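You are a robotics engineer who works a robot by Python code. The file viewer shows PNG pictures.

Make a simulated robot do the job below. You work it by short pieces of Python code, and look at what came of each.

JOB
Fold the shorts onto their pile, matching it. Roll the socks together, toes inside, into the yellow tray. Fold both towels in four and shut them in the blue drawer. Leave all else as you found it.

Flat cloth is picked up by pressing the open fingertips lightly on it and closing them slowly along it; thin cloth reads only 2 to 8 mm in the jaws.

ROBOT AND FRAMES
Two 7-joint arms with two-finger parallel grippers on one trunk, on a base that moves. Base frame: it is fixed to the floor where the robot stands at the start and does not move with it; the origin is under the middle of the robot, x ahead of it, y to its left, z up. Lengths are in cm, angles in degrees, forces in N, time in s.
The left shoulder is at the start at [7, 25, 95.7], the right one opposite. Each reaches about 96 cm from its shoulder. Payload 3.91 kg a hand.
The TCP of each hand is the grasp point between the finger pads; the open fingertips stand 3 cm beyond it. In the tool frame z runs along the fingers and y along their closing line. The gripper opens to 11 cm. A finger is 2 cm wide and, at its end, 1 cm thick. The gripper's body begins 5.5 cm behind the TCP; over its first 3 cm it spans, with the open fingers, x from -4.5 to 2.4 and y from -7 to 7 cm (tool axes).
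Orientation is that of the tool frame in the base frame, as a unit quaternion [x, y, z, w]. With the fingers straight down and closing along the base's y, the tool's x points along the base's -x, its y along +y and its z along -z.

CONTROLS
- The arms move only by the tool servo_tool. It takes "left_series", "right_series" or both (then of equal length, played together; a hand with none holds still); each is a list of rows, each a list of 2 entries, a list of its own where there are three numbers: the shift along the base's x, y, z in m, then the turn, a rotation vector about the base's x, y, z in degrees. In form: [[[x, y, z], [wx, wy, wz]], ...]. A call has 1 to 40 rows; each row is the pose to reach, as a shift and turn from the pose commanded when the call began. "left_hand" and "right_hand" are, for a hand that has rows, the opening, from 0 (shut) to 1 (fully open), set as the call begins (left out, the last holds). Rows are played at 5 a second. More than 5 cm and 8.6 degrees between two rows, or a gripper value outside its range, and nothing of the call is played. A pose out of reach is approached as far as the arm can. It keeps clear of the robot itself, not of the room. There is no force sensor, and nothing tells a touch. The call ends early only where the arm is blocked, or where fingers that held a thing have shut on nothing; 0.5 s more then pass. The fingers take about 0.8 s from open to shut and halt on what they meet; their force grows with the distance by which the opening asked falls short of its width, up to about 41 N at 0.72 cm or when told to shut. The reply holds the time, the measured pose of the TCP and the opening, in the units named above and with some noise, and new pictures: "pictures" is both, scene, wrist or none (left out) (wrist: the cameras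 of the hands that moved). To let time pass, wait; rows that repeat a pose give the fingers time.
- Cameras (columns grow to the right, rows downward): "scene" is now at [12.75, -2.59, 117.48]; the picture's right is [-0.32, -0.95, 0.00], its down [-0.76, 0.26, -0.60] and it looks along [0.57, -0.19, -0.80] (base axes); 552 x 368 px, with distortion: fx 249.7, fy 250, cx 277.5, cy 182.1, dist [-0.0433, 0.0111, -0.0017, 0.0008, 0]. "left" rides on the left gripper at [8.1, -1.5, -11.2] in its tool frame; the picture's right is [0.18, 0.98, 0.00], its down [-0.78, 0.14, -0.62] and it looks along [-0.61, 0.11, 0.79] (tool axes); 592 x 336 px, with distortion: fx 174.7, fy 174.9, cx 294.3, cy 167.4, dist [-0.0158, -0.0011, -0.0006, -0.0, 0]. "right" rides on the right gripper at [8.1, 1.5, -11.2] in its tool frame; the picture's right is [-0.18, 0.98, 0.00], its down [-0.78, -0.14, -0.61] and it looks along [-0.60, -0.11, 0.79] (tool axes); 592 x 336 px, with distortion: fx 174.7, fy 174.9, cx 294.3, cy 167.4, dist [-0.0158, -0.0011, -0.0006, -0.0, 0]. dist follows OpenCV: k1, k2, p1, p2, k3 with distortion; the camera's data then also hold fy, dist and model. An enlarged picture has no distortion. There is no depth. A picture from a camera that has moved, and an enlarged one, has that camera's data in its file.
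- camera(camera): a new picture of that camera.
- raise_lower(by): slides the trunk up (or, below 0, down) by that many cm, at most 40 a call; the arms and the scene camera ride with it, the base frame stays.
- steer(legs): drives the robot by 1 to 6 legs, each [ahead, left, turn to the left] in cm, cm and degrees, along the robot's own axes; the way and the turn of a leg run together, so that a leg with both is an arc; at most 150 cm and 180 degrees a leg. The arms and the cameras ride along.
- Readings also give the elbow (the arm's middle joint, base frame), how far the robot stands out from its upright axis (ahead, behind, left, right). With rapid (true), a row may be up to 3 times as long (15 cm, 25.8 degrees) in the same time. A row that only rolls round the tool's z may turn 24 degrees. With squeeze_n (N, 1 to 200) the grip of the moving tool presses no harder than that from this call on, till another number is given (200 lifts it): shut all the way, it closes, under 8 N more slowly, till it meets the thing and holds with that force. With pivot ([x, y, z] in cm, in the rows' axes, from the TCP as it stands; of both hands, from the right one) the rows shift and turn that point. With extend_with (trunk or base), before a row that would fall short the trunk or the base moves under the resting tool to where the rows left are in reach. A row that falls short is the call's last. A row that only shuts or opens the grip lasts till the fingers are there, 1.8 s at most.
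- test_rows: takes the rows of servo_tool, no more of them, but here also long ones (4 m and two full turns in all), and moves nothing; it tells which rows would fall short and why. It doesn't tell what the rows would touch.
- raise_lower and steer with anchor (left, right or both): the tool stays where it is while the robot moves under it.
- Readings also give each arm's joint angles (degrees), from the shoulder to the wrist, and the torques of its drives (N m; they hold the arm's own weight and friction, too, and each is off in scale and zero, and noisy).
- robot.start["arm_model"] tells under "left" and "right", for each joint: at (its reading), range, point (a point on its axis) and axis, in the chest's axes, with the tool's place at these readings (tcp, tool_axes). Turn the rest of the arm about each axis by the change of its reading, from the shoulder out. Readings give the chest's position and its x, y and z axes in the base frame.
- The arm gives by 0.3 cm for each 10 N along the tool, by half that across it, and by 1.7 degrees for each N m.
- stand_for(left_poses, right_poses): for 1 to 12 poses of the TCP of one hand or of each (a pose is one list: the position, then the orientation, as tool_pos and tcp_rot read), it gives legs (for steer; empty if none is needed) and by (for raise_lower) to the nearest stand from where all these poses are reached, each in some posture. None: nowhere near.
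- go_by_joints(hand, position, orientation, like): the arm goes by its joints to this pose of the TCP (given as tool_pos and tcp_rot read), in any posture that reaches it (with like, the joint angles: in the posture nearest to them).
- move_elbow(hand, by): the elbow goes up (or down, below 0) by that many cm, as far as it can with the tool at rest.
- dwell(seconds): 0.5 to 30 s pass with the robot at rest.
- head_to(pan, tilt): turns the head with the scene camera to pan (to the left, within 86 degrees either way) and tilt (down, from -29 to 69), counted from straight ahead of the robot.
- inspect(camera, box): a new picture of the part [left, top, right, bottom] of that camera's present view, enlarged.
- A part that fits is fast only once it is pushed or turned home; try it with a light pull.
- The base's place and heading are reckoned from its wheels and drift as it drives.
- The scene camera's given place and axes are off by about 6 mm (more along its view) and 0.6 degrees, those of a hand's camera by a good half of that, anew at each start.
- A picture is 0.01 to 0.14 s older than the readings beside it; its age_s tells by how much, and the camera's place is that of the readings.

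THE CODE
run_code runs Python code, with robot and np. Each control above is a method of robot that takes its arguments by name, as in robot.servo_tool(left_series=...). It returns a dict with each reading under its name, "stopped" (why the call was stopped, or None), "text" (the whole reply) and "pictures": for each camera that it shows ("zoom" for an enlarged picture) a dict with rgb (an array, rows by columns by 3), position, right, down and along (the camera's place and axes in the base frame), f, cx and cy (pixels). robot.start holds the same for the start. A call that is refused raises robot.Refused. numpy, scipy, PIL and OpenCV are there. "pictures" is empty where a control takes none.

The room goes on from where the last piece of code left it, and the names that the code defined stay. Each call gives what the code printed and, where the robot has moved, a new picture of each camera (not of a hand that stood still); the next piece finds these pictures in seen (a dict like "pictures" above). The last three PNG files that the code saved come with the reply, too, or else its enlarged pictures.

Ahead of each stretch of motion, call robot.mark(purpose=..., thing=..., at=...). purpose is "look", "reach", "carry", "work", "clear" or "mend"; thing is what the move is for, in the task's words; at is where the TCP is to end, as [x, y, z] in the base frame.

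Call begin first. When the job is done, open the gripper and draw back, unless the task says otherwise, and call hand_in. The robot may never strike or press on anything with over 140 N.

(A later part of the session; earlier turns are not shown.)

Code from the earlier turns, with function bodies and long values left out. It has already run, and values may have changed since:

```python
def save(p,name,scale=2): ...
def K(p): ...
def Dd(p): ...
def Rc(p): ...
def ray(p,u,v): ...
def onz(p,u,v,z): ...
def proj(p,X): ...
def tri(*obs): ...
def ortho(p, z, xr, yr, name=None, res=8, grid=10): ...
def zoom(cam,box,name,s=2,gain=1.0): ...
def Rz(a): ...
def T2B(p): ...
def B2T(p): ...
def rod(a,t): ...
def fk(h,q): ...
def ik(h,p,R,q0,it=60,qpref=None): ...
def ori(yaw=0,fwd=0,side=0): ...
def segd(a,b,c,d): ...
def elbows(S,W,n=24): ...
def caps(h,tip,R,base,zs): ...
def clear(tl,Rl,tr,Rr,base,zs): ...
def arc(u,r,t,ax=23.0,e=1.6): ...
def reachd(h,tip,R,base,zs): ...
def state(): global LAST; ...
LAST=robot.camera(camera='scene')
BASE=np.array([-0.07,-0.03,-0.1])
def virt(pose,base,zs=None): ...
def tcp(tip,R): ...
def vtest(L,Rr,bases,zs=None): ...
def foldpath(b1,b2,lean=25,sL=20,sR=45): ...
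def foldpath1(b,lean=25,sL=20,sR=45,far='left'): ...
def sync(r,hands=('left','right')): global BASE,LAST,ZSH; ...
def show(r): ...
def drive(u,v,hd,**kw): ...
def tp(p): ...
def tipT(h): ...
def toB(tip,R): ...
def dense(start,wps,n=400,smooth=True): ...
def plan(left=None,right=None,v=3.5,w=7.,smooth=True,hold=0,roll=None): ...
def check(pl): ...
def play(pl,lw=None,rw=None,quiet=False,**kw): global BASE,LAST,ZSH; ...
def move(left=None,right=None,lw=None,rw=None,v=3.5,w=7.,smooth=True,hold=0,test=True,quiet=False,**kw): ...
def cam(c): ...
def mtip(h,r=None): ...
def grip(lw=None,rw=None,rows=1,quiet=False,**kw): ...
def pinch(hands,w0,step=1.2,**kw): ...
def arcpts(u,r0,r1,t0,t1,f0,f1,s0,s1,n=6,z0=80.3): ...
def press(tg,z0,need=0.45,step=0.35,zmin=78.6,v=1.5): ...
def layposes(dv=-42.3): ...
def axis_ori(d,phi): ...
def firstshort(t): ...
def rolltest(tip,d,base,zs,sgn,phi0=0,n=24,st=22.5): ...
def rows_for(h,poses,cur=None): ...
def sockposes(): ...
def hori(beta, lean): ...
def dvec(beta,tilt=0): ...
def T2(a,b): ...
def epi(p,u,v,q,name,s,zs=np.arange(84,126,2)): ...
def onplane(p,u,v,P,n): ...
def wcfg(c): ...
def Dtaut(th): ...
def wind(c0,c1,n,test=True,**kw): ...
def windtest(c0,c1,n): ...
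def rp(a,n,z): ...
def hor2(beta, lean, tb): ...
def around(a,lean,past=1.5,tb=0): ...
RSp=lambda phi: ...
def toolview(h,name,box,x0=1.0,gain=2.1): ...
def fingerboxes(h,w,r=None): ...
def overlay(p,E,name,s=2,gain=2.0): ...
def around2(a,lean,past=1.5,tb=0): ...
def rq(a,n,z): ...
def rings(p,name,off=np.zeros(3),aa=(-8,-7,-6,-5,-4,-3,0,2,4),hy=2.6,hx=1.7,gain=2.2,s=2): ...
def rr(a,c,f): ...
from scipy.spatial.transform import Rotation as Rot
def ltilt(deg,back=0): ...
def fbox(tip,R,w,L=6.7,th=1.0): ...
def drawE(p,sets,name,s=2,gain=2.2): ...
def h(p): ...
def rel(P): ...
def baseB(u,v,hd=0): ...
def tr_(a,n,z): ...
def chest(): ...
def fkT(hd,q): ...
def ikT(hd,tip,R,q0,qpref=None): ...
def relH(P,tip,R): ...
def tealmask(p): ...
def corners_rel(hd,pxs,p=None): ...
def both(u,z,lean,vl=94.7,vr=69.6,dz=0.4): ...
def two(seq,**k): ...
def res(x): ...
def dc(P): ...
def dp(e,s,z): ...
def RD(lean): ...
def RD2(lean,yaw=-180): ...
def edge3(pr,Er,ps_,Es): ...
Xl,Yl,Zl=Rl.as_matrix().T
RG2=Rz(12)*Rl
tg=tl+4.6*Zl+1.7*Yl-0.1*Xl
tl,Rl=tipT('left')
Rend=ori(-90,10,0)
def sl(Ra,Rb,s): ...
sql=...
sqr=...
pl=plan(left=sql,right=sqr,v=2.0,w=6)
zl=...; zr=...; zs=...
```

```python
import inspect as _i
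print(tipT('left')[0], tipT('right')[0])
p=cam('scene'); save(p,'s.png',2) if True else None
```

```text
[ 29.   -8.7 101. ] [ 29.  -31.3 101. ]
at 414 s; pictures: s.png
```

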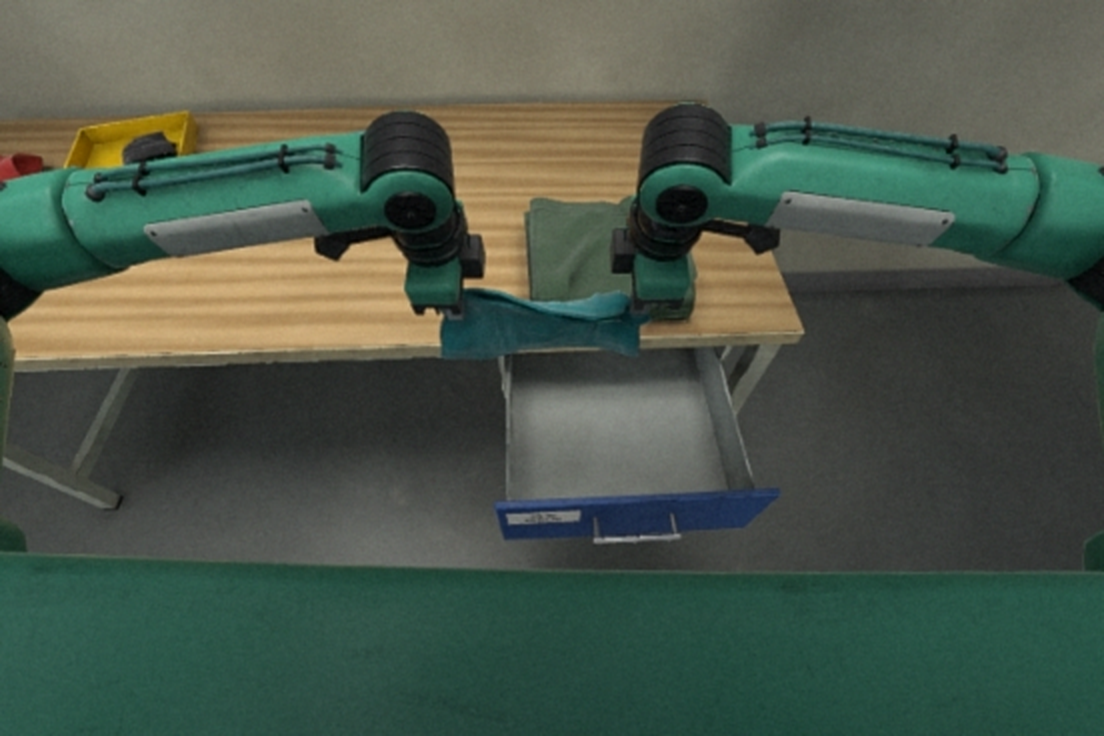

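```python
pl_=cam('left'); pr_=cam('right'); save(pl_,'l.png',2); save(pr_,'r.png',2)
z=tp(zoom('scene',[200,120,345,215],'z.png',s=2,gain=1.4))
print(LAST['text'])
```

```text
t: 413.8
left_tool_pos: [29.73, -0.49, 103.98]
left_tcp_rot: [0.597, 0.798, 0.069, 0.052]
left_gripper_width: 0.56
left_joint angles: [81.1, 38.8, -83.8, 119.8, 74.2, -92.4, -8.9]
left_joint torques: [19.23, -0.49, 8.71, 1.63, -0.03, -0.06, -0.32]
left_elbow: [8.89, 31.2, 120.6]
right_tool_pos: [36.13, -22.16, 104.02]
right_tcp_rot: [0.798, -0.596, 0.053, -0.072]
right_gripper_width: 0.4
right_joint angles: [84.5, 35.5, -87.6, 117.8, 75.4, -89.6, -9.3]
right_joint torques: [24.04, 1.65, 9.25, 1.0, -0.22, -0.2, 0.04]
right_elbow: [35.21, -60.18, 122.21]
left joints allow a turn about the tool's z of: [160.0, -190.0]
right joints allow a turn about the tool's z of: [190.0, -160.0]
trunk travel left (down, up): [-68.9, 25.1]
robot x, y, heading: [-15.84, -25.79, 15.5]
stands out: [56.0, 29.0, 56.0, 53.0]
chest position: [-15.64, -25.73, 125.3]
chest axes: [[0.9652, 0.2616, -0.0039], [-0.2616, 0.9652, -0.0002], [0.0037, 0.0013, 1.0]]
head pan, tilt: [0.1, 56.1]
at 414 s; pictures: l.png, r.png, z.png
```

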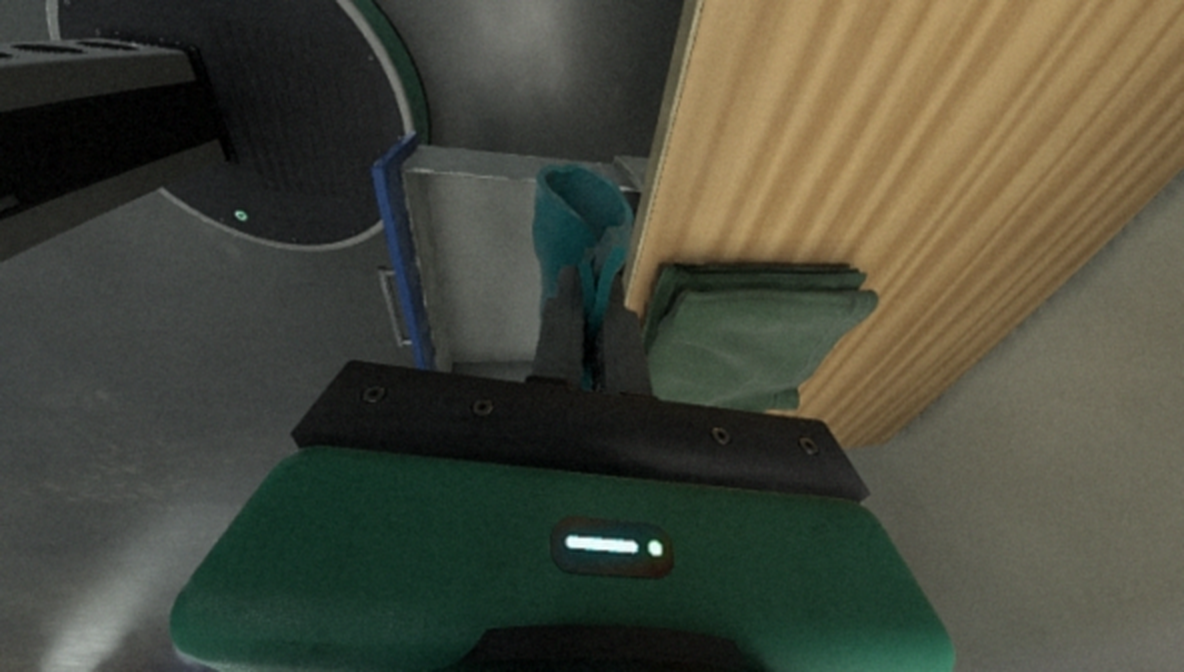

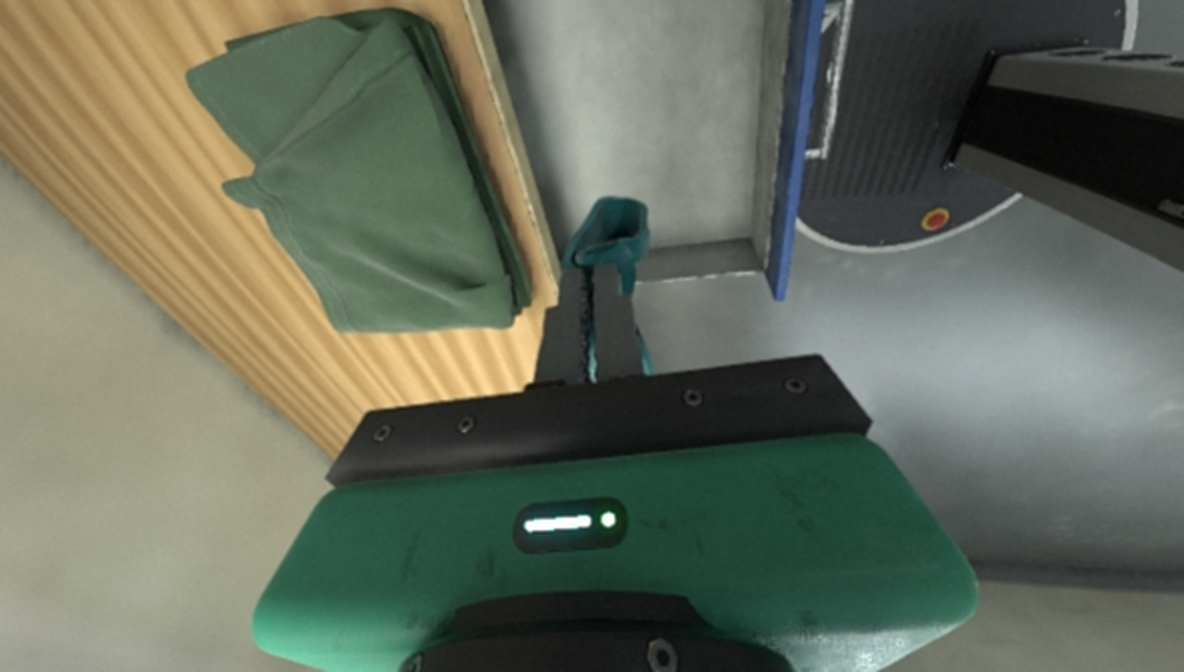

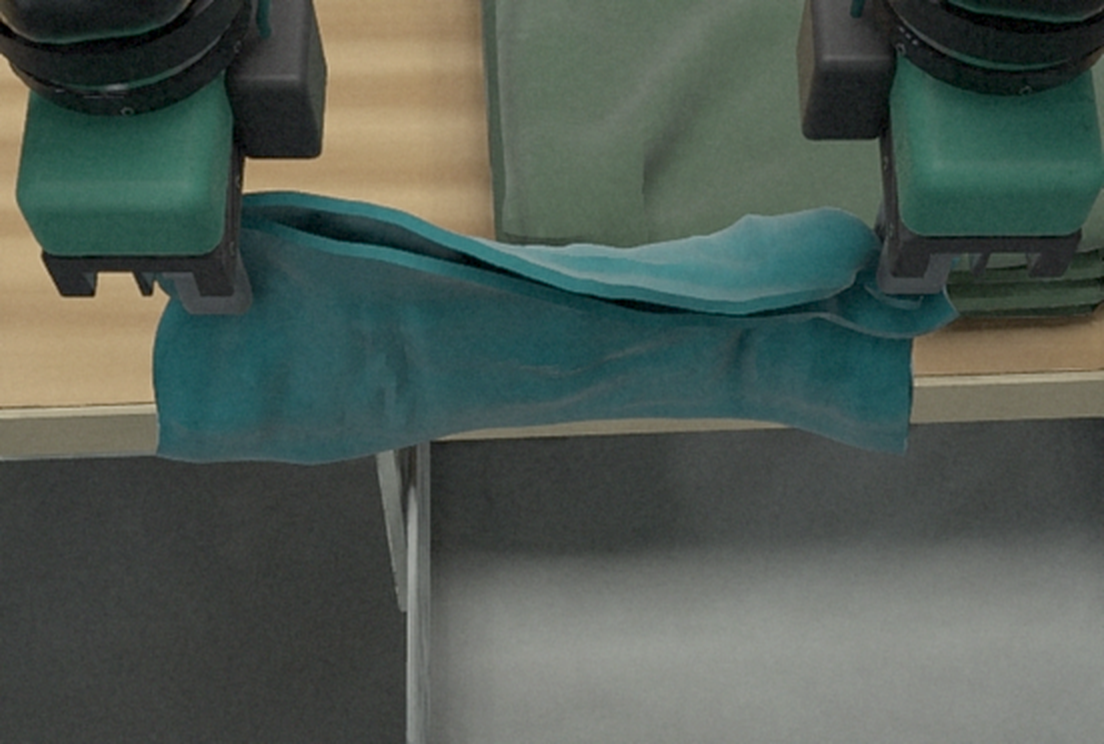

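```python
def pair(C,z,phi,sep,lean,tl=0,tr=0,dz=0.,off=0.):
    """two hands side by side; C centre, phi heading of the arrangement, off: shift along its forward axis"""
    Q=Rz(phi); f=Q.apply([1,0,0]); l=Q.apply([0,1,0]); c=np.array([C[0],C[1],z])+off*f
    Ry=Rot.from_euler('y',-lean,degrees=True); Rx=lambda a:Rot.from_euler('x',a,degrees=True)
    return (c+l*sep/2+[0,0,dz],Q*Ry*Rx(-tl)*ori(-90)),(c-l*sep/2,Q*Ry*Rx(tr)*ori(90))
def pairs(P): return dict(left=[p[0] for p in P],right=[p[1] for p in P])
def vt(P,base,zs=None,rel0=True):
    # first row: the present pose as it would ride along
    L=[tcp(*p[0]) for p in P]; R=[tcp(*p[1]) for p in P]
    return vtest(L,R,[base]*len(P),zs)
import itertools
for base,C,ph in [((-4,15,0),(58,22),45),((-4,15,0),(58,15),-45),((-4,15,0),(58,15),0),((-8,5,15),(58,20),45),((-8,5,15),(58,20),60)]:
    P=[pair(C,101,ph,22.6,10,off=8),pair(C,90,ph,22.6,20,off=6),pair(C,82.3,ph,22.6,55,off=-6)]
    ph2=ph-90 if ph>=0 else ph+90
    P2=[pair(C,92,ph2,14,0,10,10),pair(C,80.4,ph2,10.3,0,10,10),pair(C,97,ph2,10.3,0,10,10)]
    print(base,C,ph,'LAY',vt(P,base)[:400]); print('   PINCH',vt(P2,base)[:500])
```

```text
(-4, 15, 0) (58, 22) 45 LAY every row is in reach
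   PINCH every row is in reach
(-4, 15, 0) (58, 15) -45 LAY every row is in reach
   PINCH every row is in reach
(-4, 15, 0) (58, 15) 0 LAY every row is in reach
   PINCH every row is in reach
(-8, 5, 15) (58, 20) 45 LAY every row is in reach
   PINCH every row is in reach
(-8, 5, 15) (58, 20) 60 LAY every row is in reach
   PINCH every row is in reach
at 414 s; pictures: scene
```

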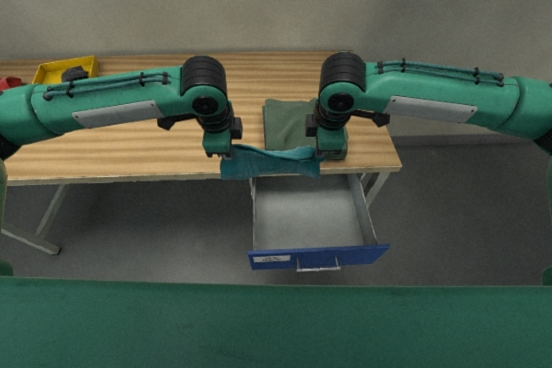

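```python
robot.mark(purpose="carry",thing="teal towel",at=list(T2B([46,12,101])))
r=drive(-6,12,-0.8)
print(r['left_gripper_width'],r['right_gripper_width'],tipT('left')[0],tipT('right')[0],B2T([*BASE[:2],0]),BASE[2]-16.3)
ps=cam('scene'); ortho(ps,79.6,(30,100),(-35,65),'o.png',res=10)
```

```text
t 417.1 stop=None base(T) [-5.72 11.96] hd -0.6 zs 125.3
 left tip(T) [ 45.75  24.1  101.05] err [0. 0. 0.] 0.0deg w 0.56 q [81, 39, -84, 120, 74, -92, -9]
 right tip(T) [ 46.02   1.48 101.01] err [0. 0. 0.] 0.0deg w 0.40 q [84, 36, -88, 118, 75, -90, -9]
0.56 0.4 [ 45.75  24.1  101.05] [ 46.02   1.48 101.01] [-5.72 11.96  0.  ] -0.6000000000000014
at 417 s; pictures: scene, right, left, o.png
```

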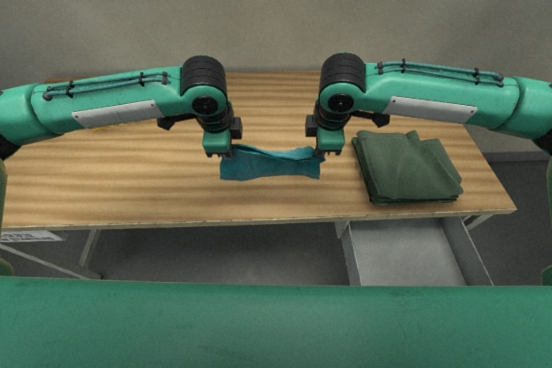

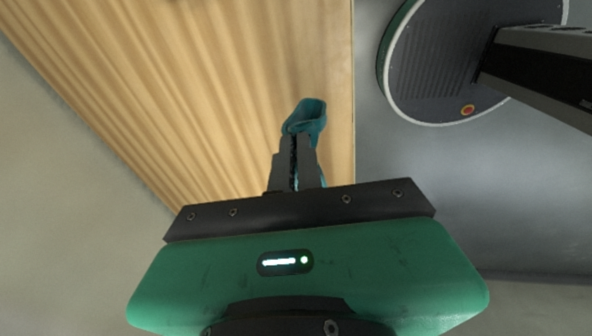

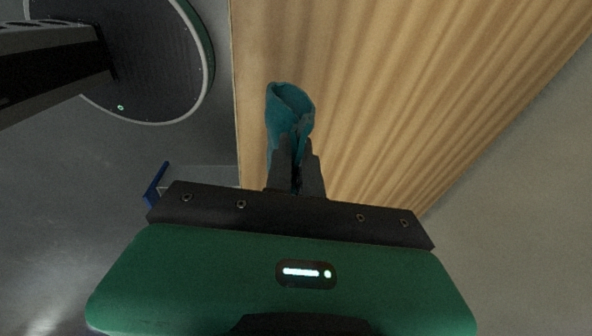

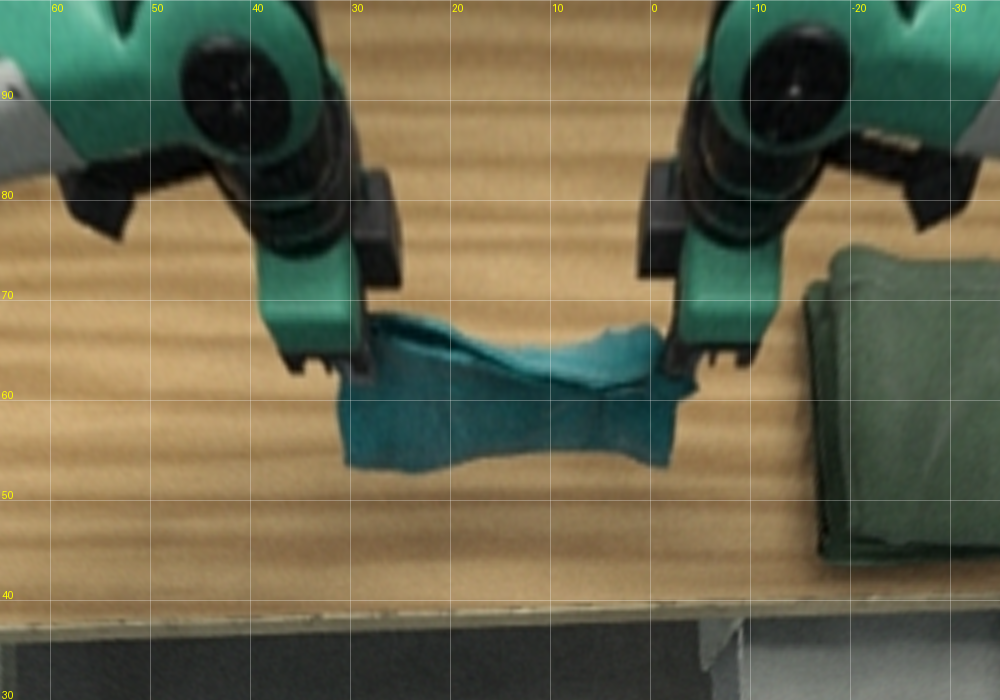

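```python
C1=np.array([58.,20.]); ph1=35
seq=[(9.5,95.5,8),(7,91.8,14),(2,87.8,30),(-2.5,84.3,46),(-6,82.2,55)]
P=[pair(C1,z,ph1,22.7 if i<3 else 23.0,ln,dz=0.3,off=o) for i,(o,z,ln) in enumerate(seq)]
mid=pair((57,19),100,17,22.6,9)
robot.mark(purpose="carry",thing="teal towel",at=list(T2B(P[-1][0][0])))
r=move(**pairs([mid]+P),v=2.6,w=6)
ps=cam('scene'); ortho(ps,80.5,(35,85),(-10,50),'o.png',res=16,grid=5)
```

```text
t 423.0 stop=None base(T) [-5.72 11.96] hd -0.6 zs 125.3
 left tip(T) [46.53 26.11 82.46] err [ 0.04  0.13 -0.04] 0.0deg w 0.56 q [63, 23, -110, 110, 14, -111, 42]
 right tip(T) [59.77  7.22 82.13] err [ 0.09  0.08 -0.06] 0.3deg w 0.36 q [51, 35, -84, 97, 12, -35, -35]
at 423 s; pictures: scene, right, left, o.png
```

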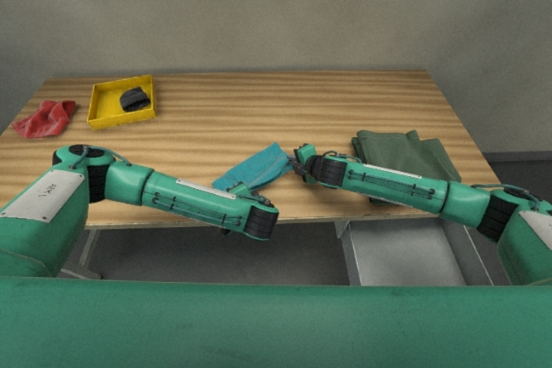

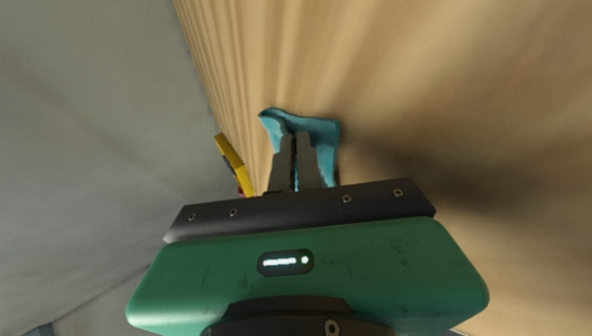

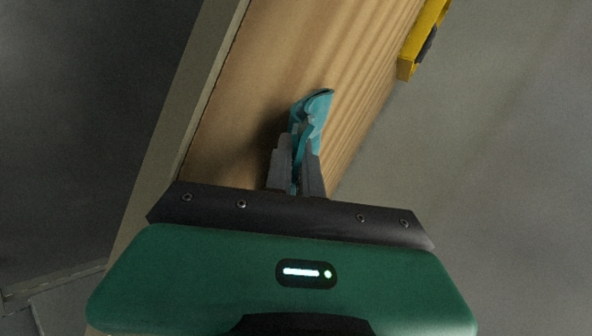

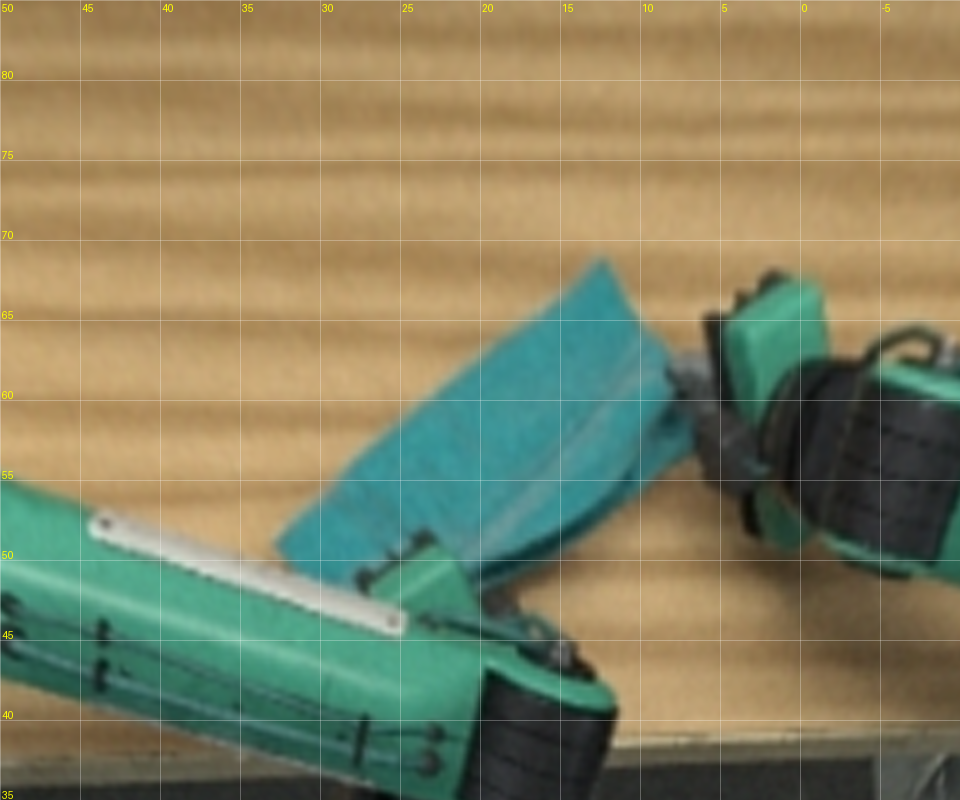

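```python
a=tp(zoom('right',[225,85,375,200],'zr.png',s=1.6,gain=1.3)); b=tp(zoom('left',[235,75,375,200],'zl.png',s=1.6,gain=1.3)); c=tp(zoom('scene',[200,125,335,215],'zs.png',s=2,gain=1.3))
```

```text
at 423 s; pictures: zr.png, zl.png, zs.png
```

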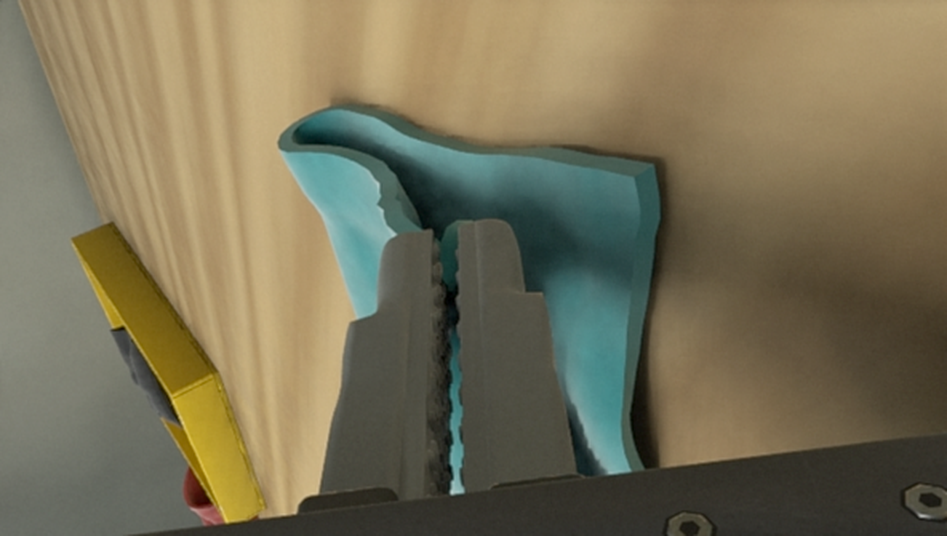

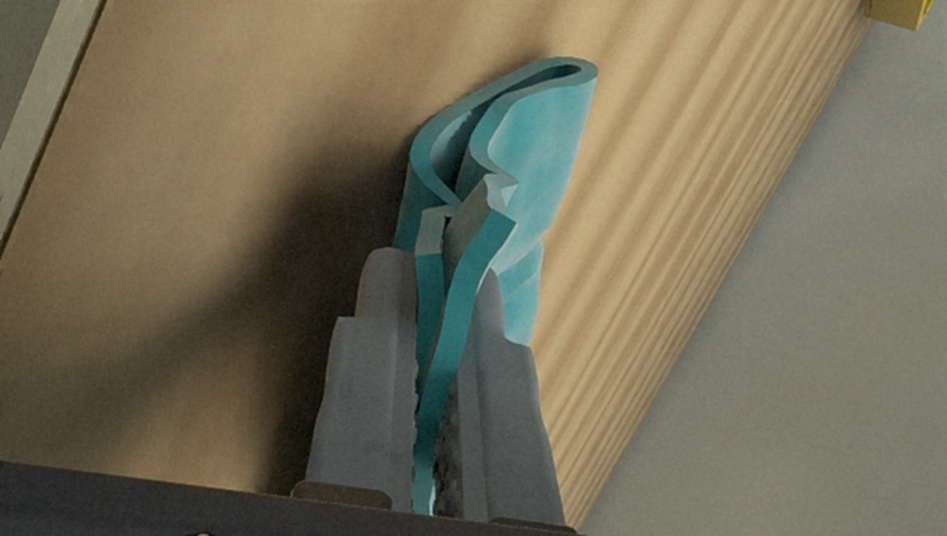

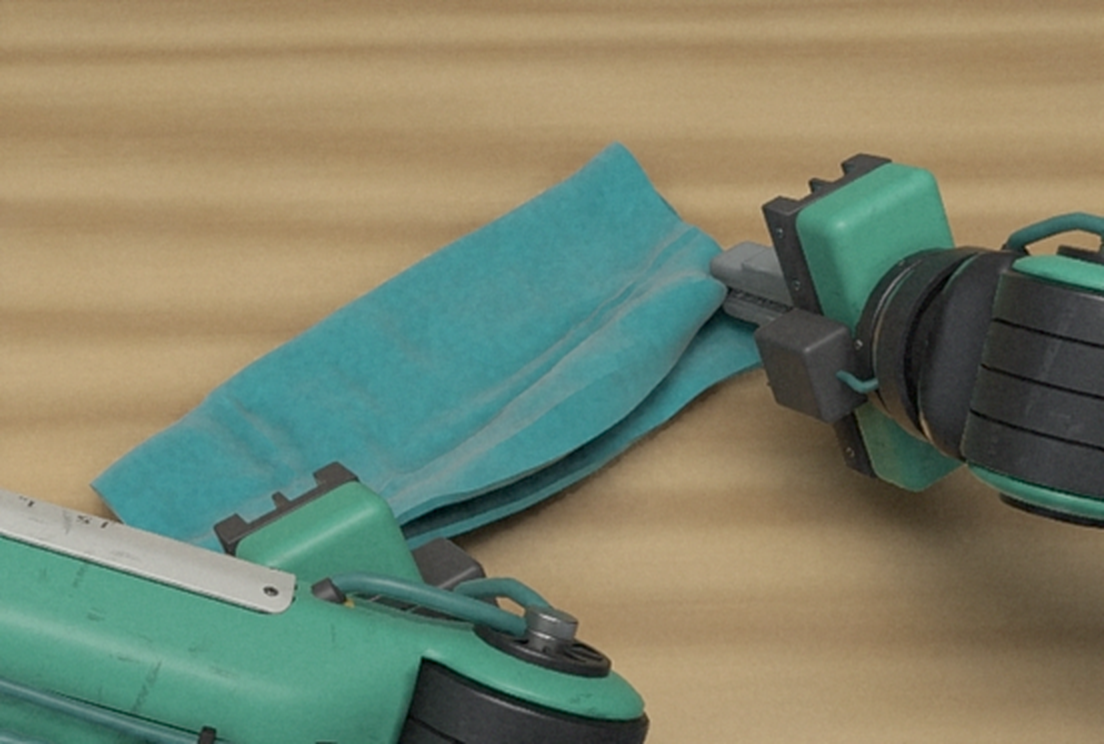

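```python
def loc(Pt,C=C1,ph=ph1):
    d=Rz(-ph).apply(np.array([Pt[0]-C[0],Pt[1]-C[1],0.])); return np.round([d[0],d[1],Pt[2]],2)
k=1/1.6
print('bottom corner',loc(onz(a,655*k,165*k,80.0)))
print('tube right (r)',loc(onz(a,285*k,135*k,81)), loc(tri((a,282*k,140*k),(c,620/2,143/2))[0] if isinstance(tri((a,282*k,140*k),(c,620/2,143/2)),tuple) else tri((a,282*k,140*k),(c,620/2,143/2))))
print('tube left',loc(onz(b,595*k,68*k,80.8)), loc(onz(c,92/2,485/2,80.8)))
print('tips',loc(mtip('left')),loc(mtip('right')))
for px in [(760,365),(700,392),(640,440),(560,490),(410,540)]: print('bottom edge',loc(onz(c,px[0]/2,px[1]/2,80.2)))
for px in [(722,305),(680,355),(640,400),(560,460),(410,515)]: print('top edge',loc(onz(c,px[0]/2,px[1]/2,81.5)))
a2=tp(zoom('right',[270,110,340,160],'zr.png',s=1.8,gain=1.8)); c2=tp(zoom('scene',[265,145,310,185],'zs.png',s=2,gain=1.6))
```

```text
bottom corner [ -9.6  -13.85  80.  ]
tube right (r) [  3.57 -11.92  81.  ] [  3.48 -11.98  81.3 ]
tube left [ 4.54 14.72 80.8 ] [ 1.24 14.6  80.8 ]
tips [-5.9  11.59 82.46] [ -5.88 -11.49  82.13]
bottom edge [ -8.8  -10.36  80.2 ]
bottom edge [-8.48 -7.56 80.2 ]
bottom edge [-9.   -4.22 80.2 ]
bottom edge [-9.12 -0.29 80.2 ]
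bottom edge [-7.69  5.71 80.2 ]
top edge [ -6.21 -10.3   81.5 ]
top edge [-7.28 -7.4  81.5 ]
top edge [-8.17 -4.81 81.5 ]
top edge [-8.7  -0.62 81.5 ]
top edge [-7.49  5.45 81.5 ]
at 423 s; pictures: zr.png, zs.png
```

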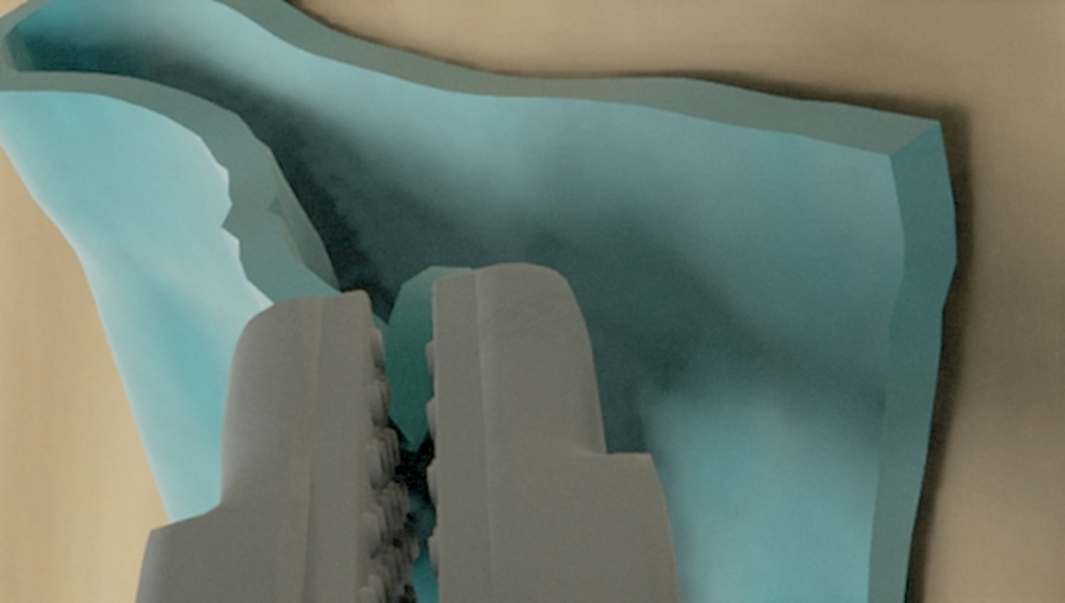

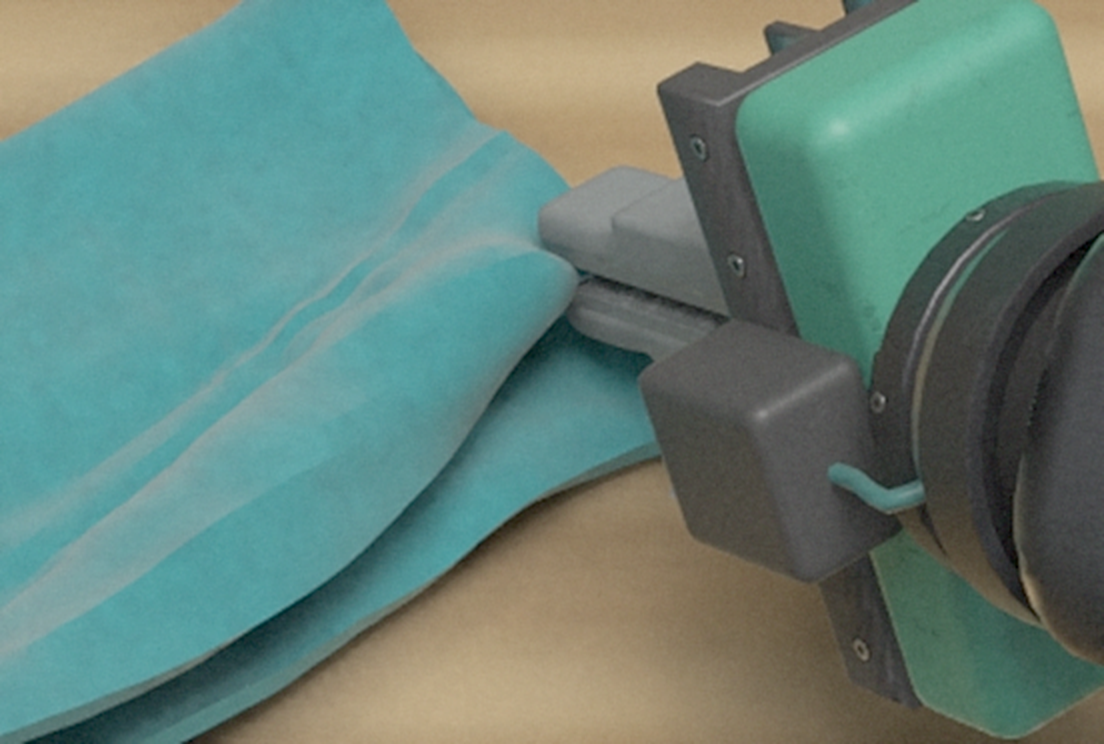

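```python
def glob(f,l,z,C=C1,ph=ph1): return np.array([C[0],C[1],z])+Rz(ph).apply([f,l,0])
RL1=tipT('left')[1]; RR1=tipT('right')[1]
robot.mark(purpose="work",thing="teal towel",at=list(T2B(glob(-8.6,-12.9,82.8))))
r=move(left=[(glob(-7.2,11.6,82.2),RL1)],right=[(glob(-8.6,-12.9,82.8),RR1)],v=0.9)
a2=tp(zoom('right',[245,90,355,190],'zr.png',s=1.8,gain=1.6)); c2=tp(zoom('scene',[200,125,335,215],'zs.png',s=2,gain=1.4))
```

```text
t 424.3 stop=None base(T) [-5.72 11.96] hd -0.6 zs 125.3
 left tip(T) [45.61 25.46 82.21] err [ 0.15  0.08 -0.  ] 0.2deg w 0.56 q [62, 22, -110, 110, 14, -112, 42]
 right tip(T) [58.29  4.79 82.79] err [-0.05  0.28 -0.01] 0.4deg w 0.36 q [50, 39, -84, 101, 12, -34, -35]
at 424 s; pictures: scene, right, left, zr.png, zs.png
```

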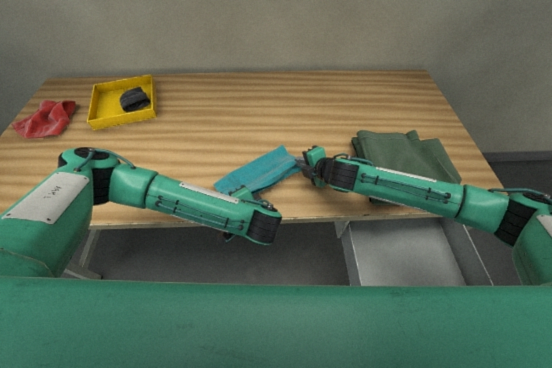

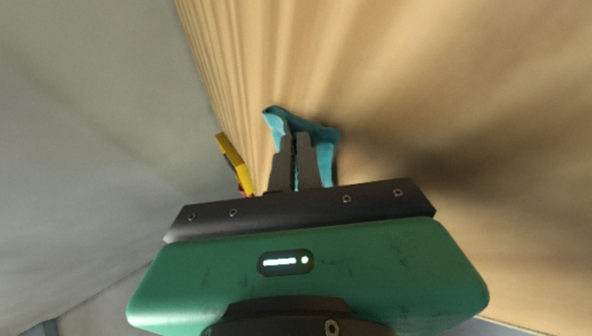

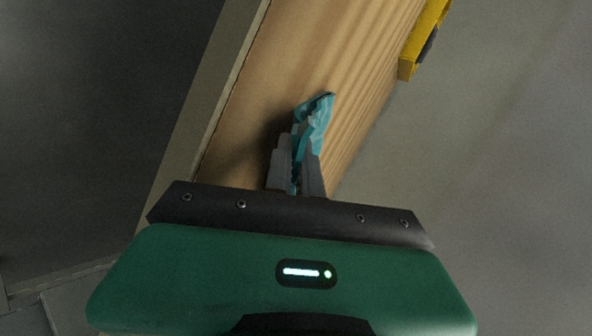

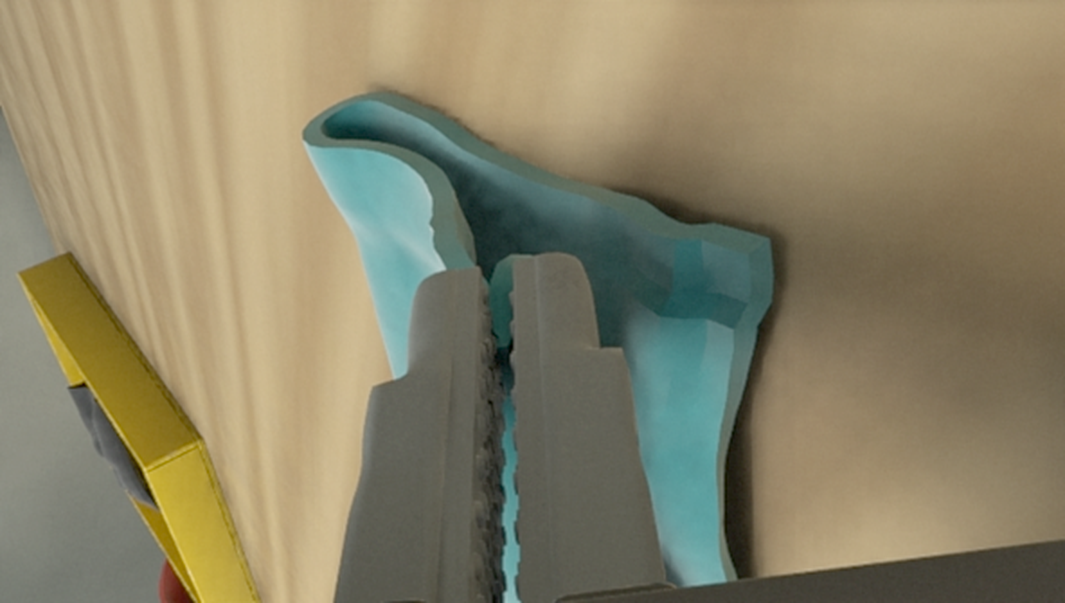

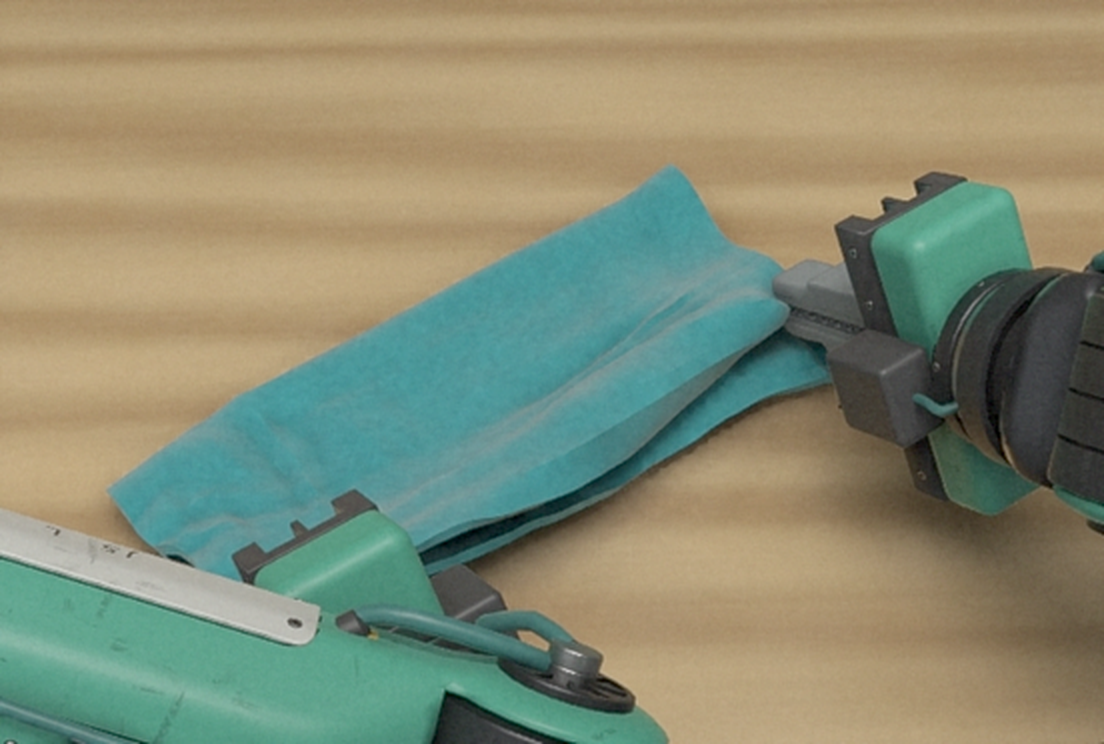

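```python
Rr_=lambda ln:pair(C1,0,ph1,0,ln)[1][1]
robot.mark(purpose="work",thing="teal towel",at=list(T2B(glob(-7,-12.6,83.5))))
r=move(right=[(glob(-8.0,-12.7,84.0),Rr_(25)),(glob(-7.0,-12.6,83.6),Rr_(-18))],v=2,w=7.5)
a2=tp(zoom('right',[245,70,365,190],'zr.png',s=1.8,gain=1.6)); c2=tp(zoom('scene',[200,125,335,215],'zs.png',s=2,gain=1.4))
```

```text
t 426.8 stop=None base(T) [-5.72 11.96] hd -0.6 zs 125.3
 left tip(T) [45.59 25.54 82.18] err [ 0.14  0.17 -0.02] 0.1deg w 0.56 q [62, 22, -110, 110, 14, -113, 42]
 right tip(T) [59.51  6.04 83.53] err [ 0.01  0.35 -0.06] 0.6deg w 0.36 q [76, 6, -98, 54, 88, -91, -77]
at 427 s; pictures: scene, right, zr.png, zs.png
```

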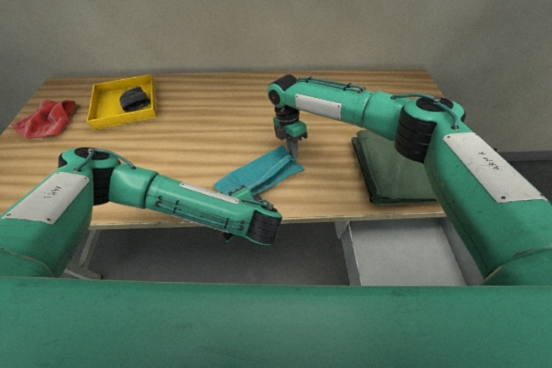

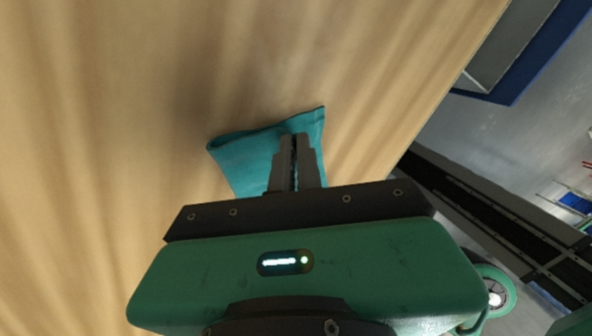

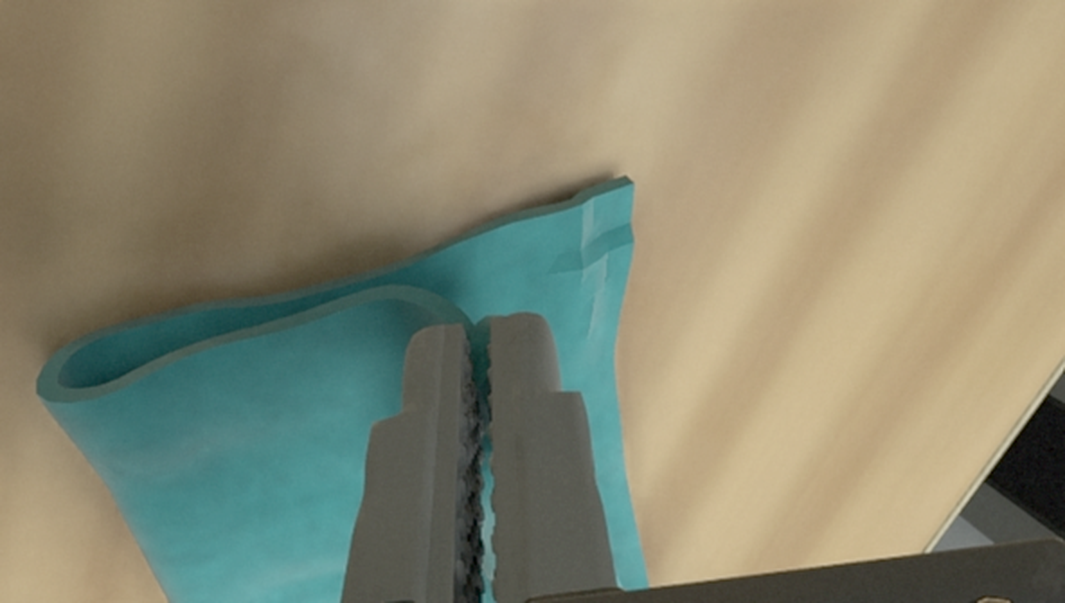

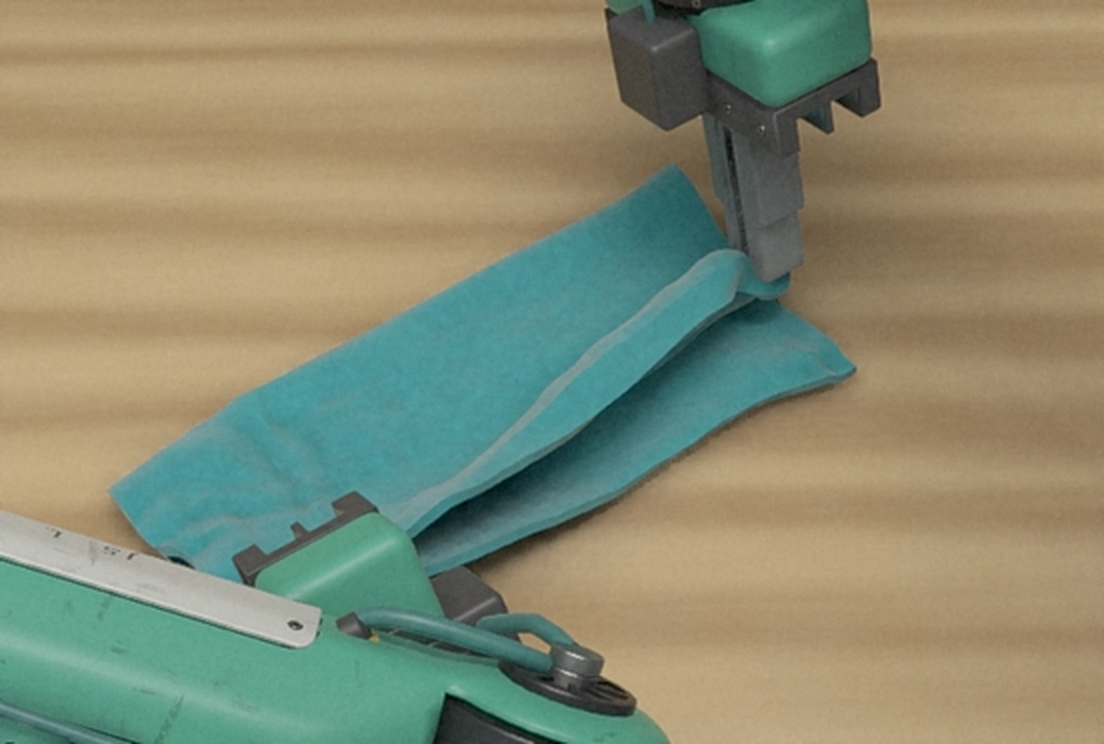

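```python
robot.mark(purpose="clear",thing="teal towel",at=list(T2B(glob(-7,-13,89))))
r=move(right=[(glob(-8.5,-12.9,82.6),Rr_(-15))],v=1.2,quiet=True)
r=grip(rw=3.8,quiet=True,squeeze_n=200)
r=move(right=[(glob(-7.5,-13,88),Rr_(-10))],v=2.5)
a2=tp(zoom('right',[225,70,385,200],'zr.png',s=1.8,gain=1.6)); c2=tp(zoom('scene',[200,125,335,215],'zs.png',s=2,gain=1.4))
```

```text
t 430.0 stop=None base(T) [-5.72 11.96] hd -0.6 zs 125.4
 left tip(T) [45.49 25.57 82.14] err [ 0.04  0.2  -0.06] 0.0deg w 0.56 q [62, 22, -111, 110, 14, -112, 43]
 right tip(T) [59.33  5.09 88.04] err [0.01 0.03 0.05] 0.3deg w 3.76 q [79, 14, -96, 68, 86, -87, -71]
at 430 s; pictures: scene, right, zr.png, zs.png
```

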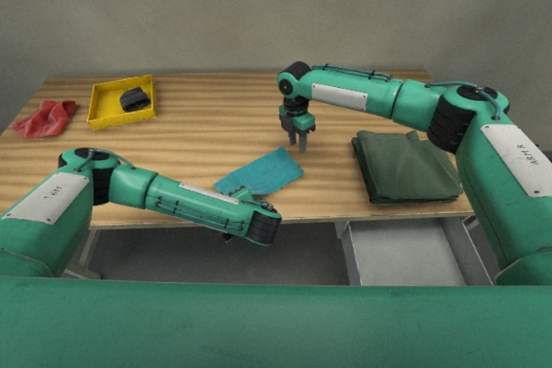

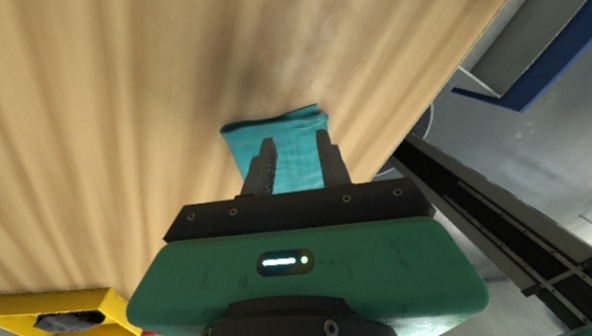

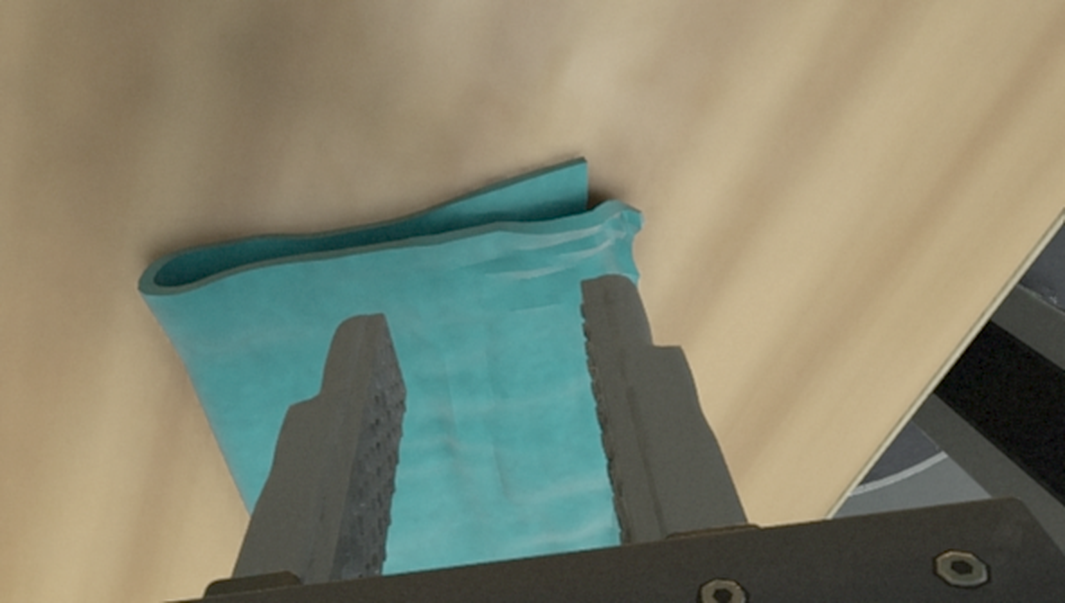

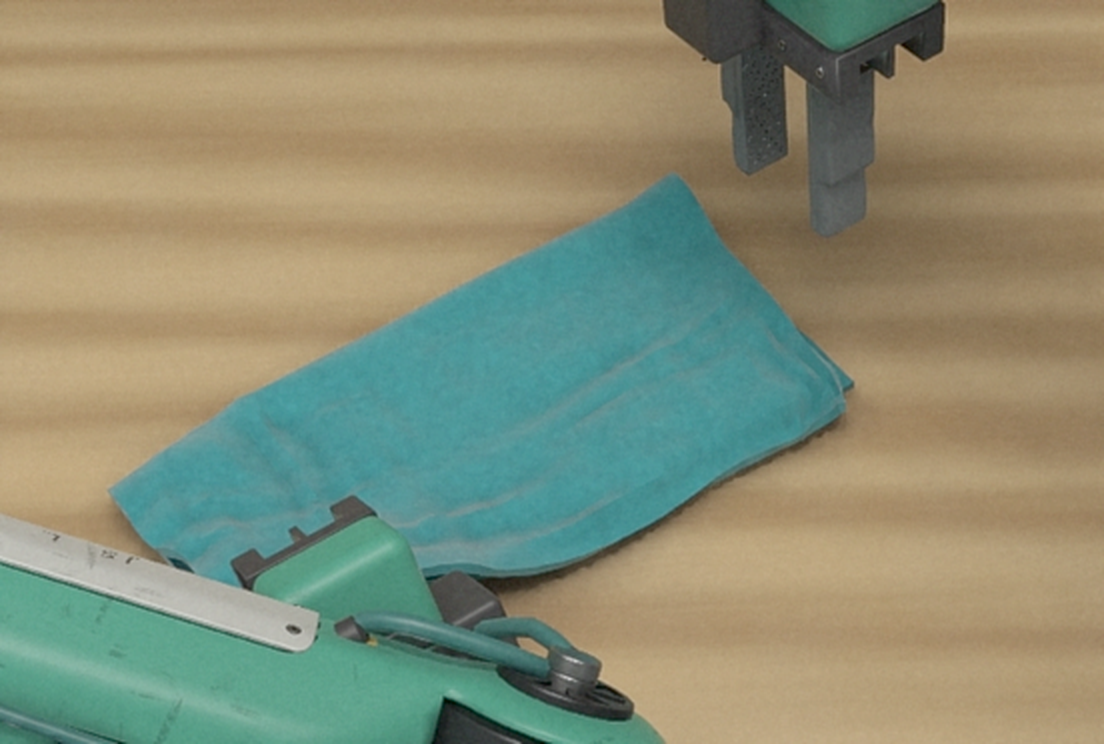

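```python
tl,Rl=tipT('left'); zl=Rl.apply([0,0,1])
robot.mark(purpose="clear",thing="teal towel",at=list(T2B(tl-4.5*zl)))
r=grip(lw=2.4,quiet=True,squeeze_n=200)
Cm=glob(-5,1,0)[:2]
pre=pair(Cm,93,ph1-90,22,0,10,10)[0]
Rmid=sl(Rl,pre[1],0.3)
r=move(left=[(tl-4.0*zl+[0,0,0.3],Rl),(tl-5*zl+[1,1,7],Rmid),pre],v=3.5,w=8)
ps=cam('scene'); ortho(ps,80.3,(35,80),(-5,45),'o.png',res=20,grid=5); c2=tp(zoom('scene',[200,125,335,225],'zs.png',s=2,gain=1.3))
```

```text
t 434.9 stop=None base(T) [-5.72 11.96] hd -0.6 zs 125.4
 left tip(T) [62.34 24.36 92.91] err [-0.    0.11 -0.09] 0.3deg w 2.44 q [89, 24, -106, 71, 105, -76, -101]
 right tip(T) [59.35  5.11 88.02] err [0.03 0.05 0.03] 0.1deg w 3.76 q [80, 14, -97, 68, 87, -87, -71]
at 435 s; pictures: scene, left, o.png, zs.png
```

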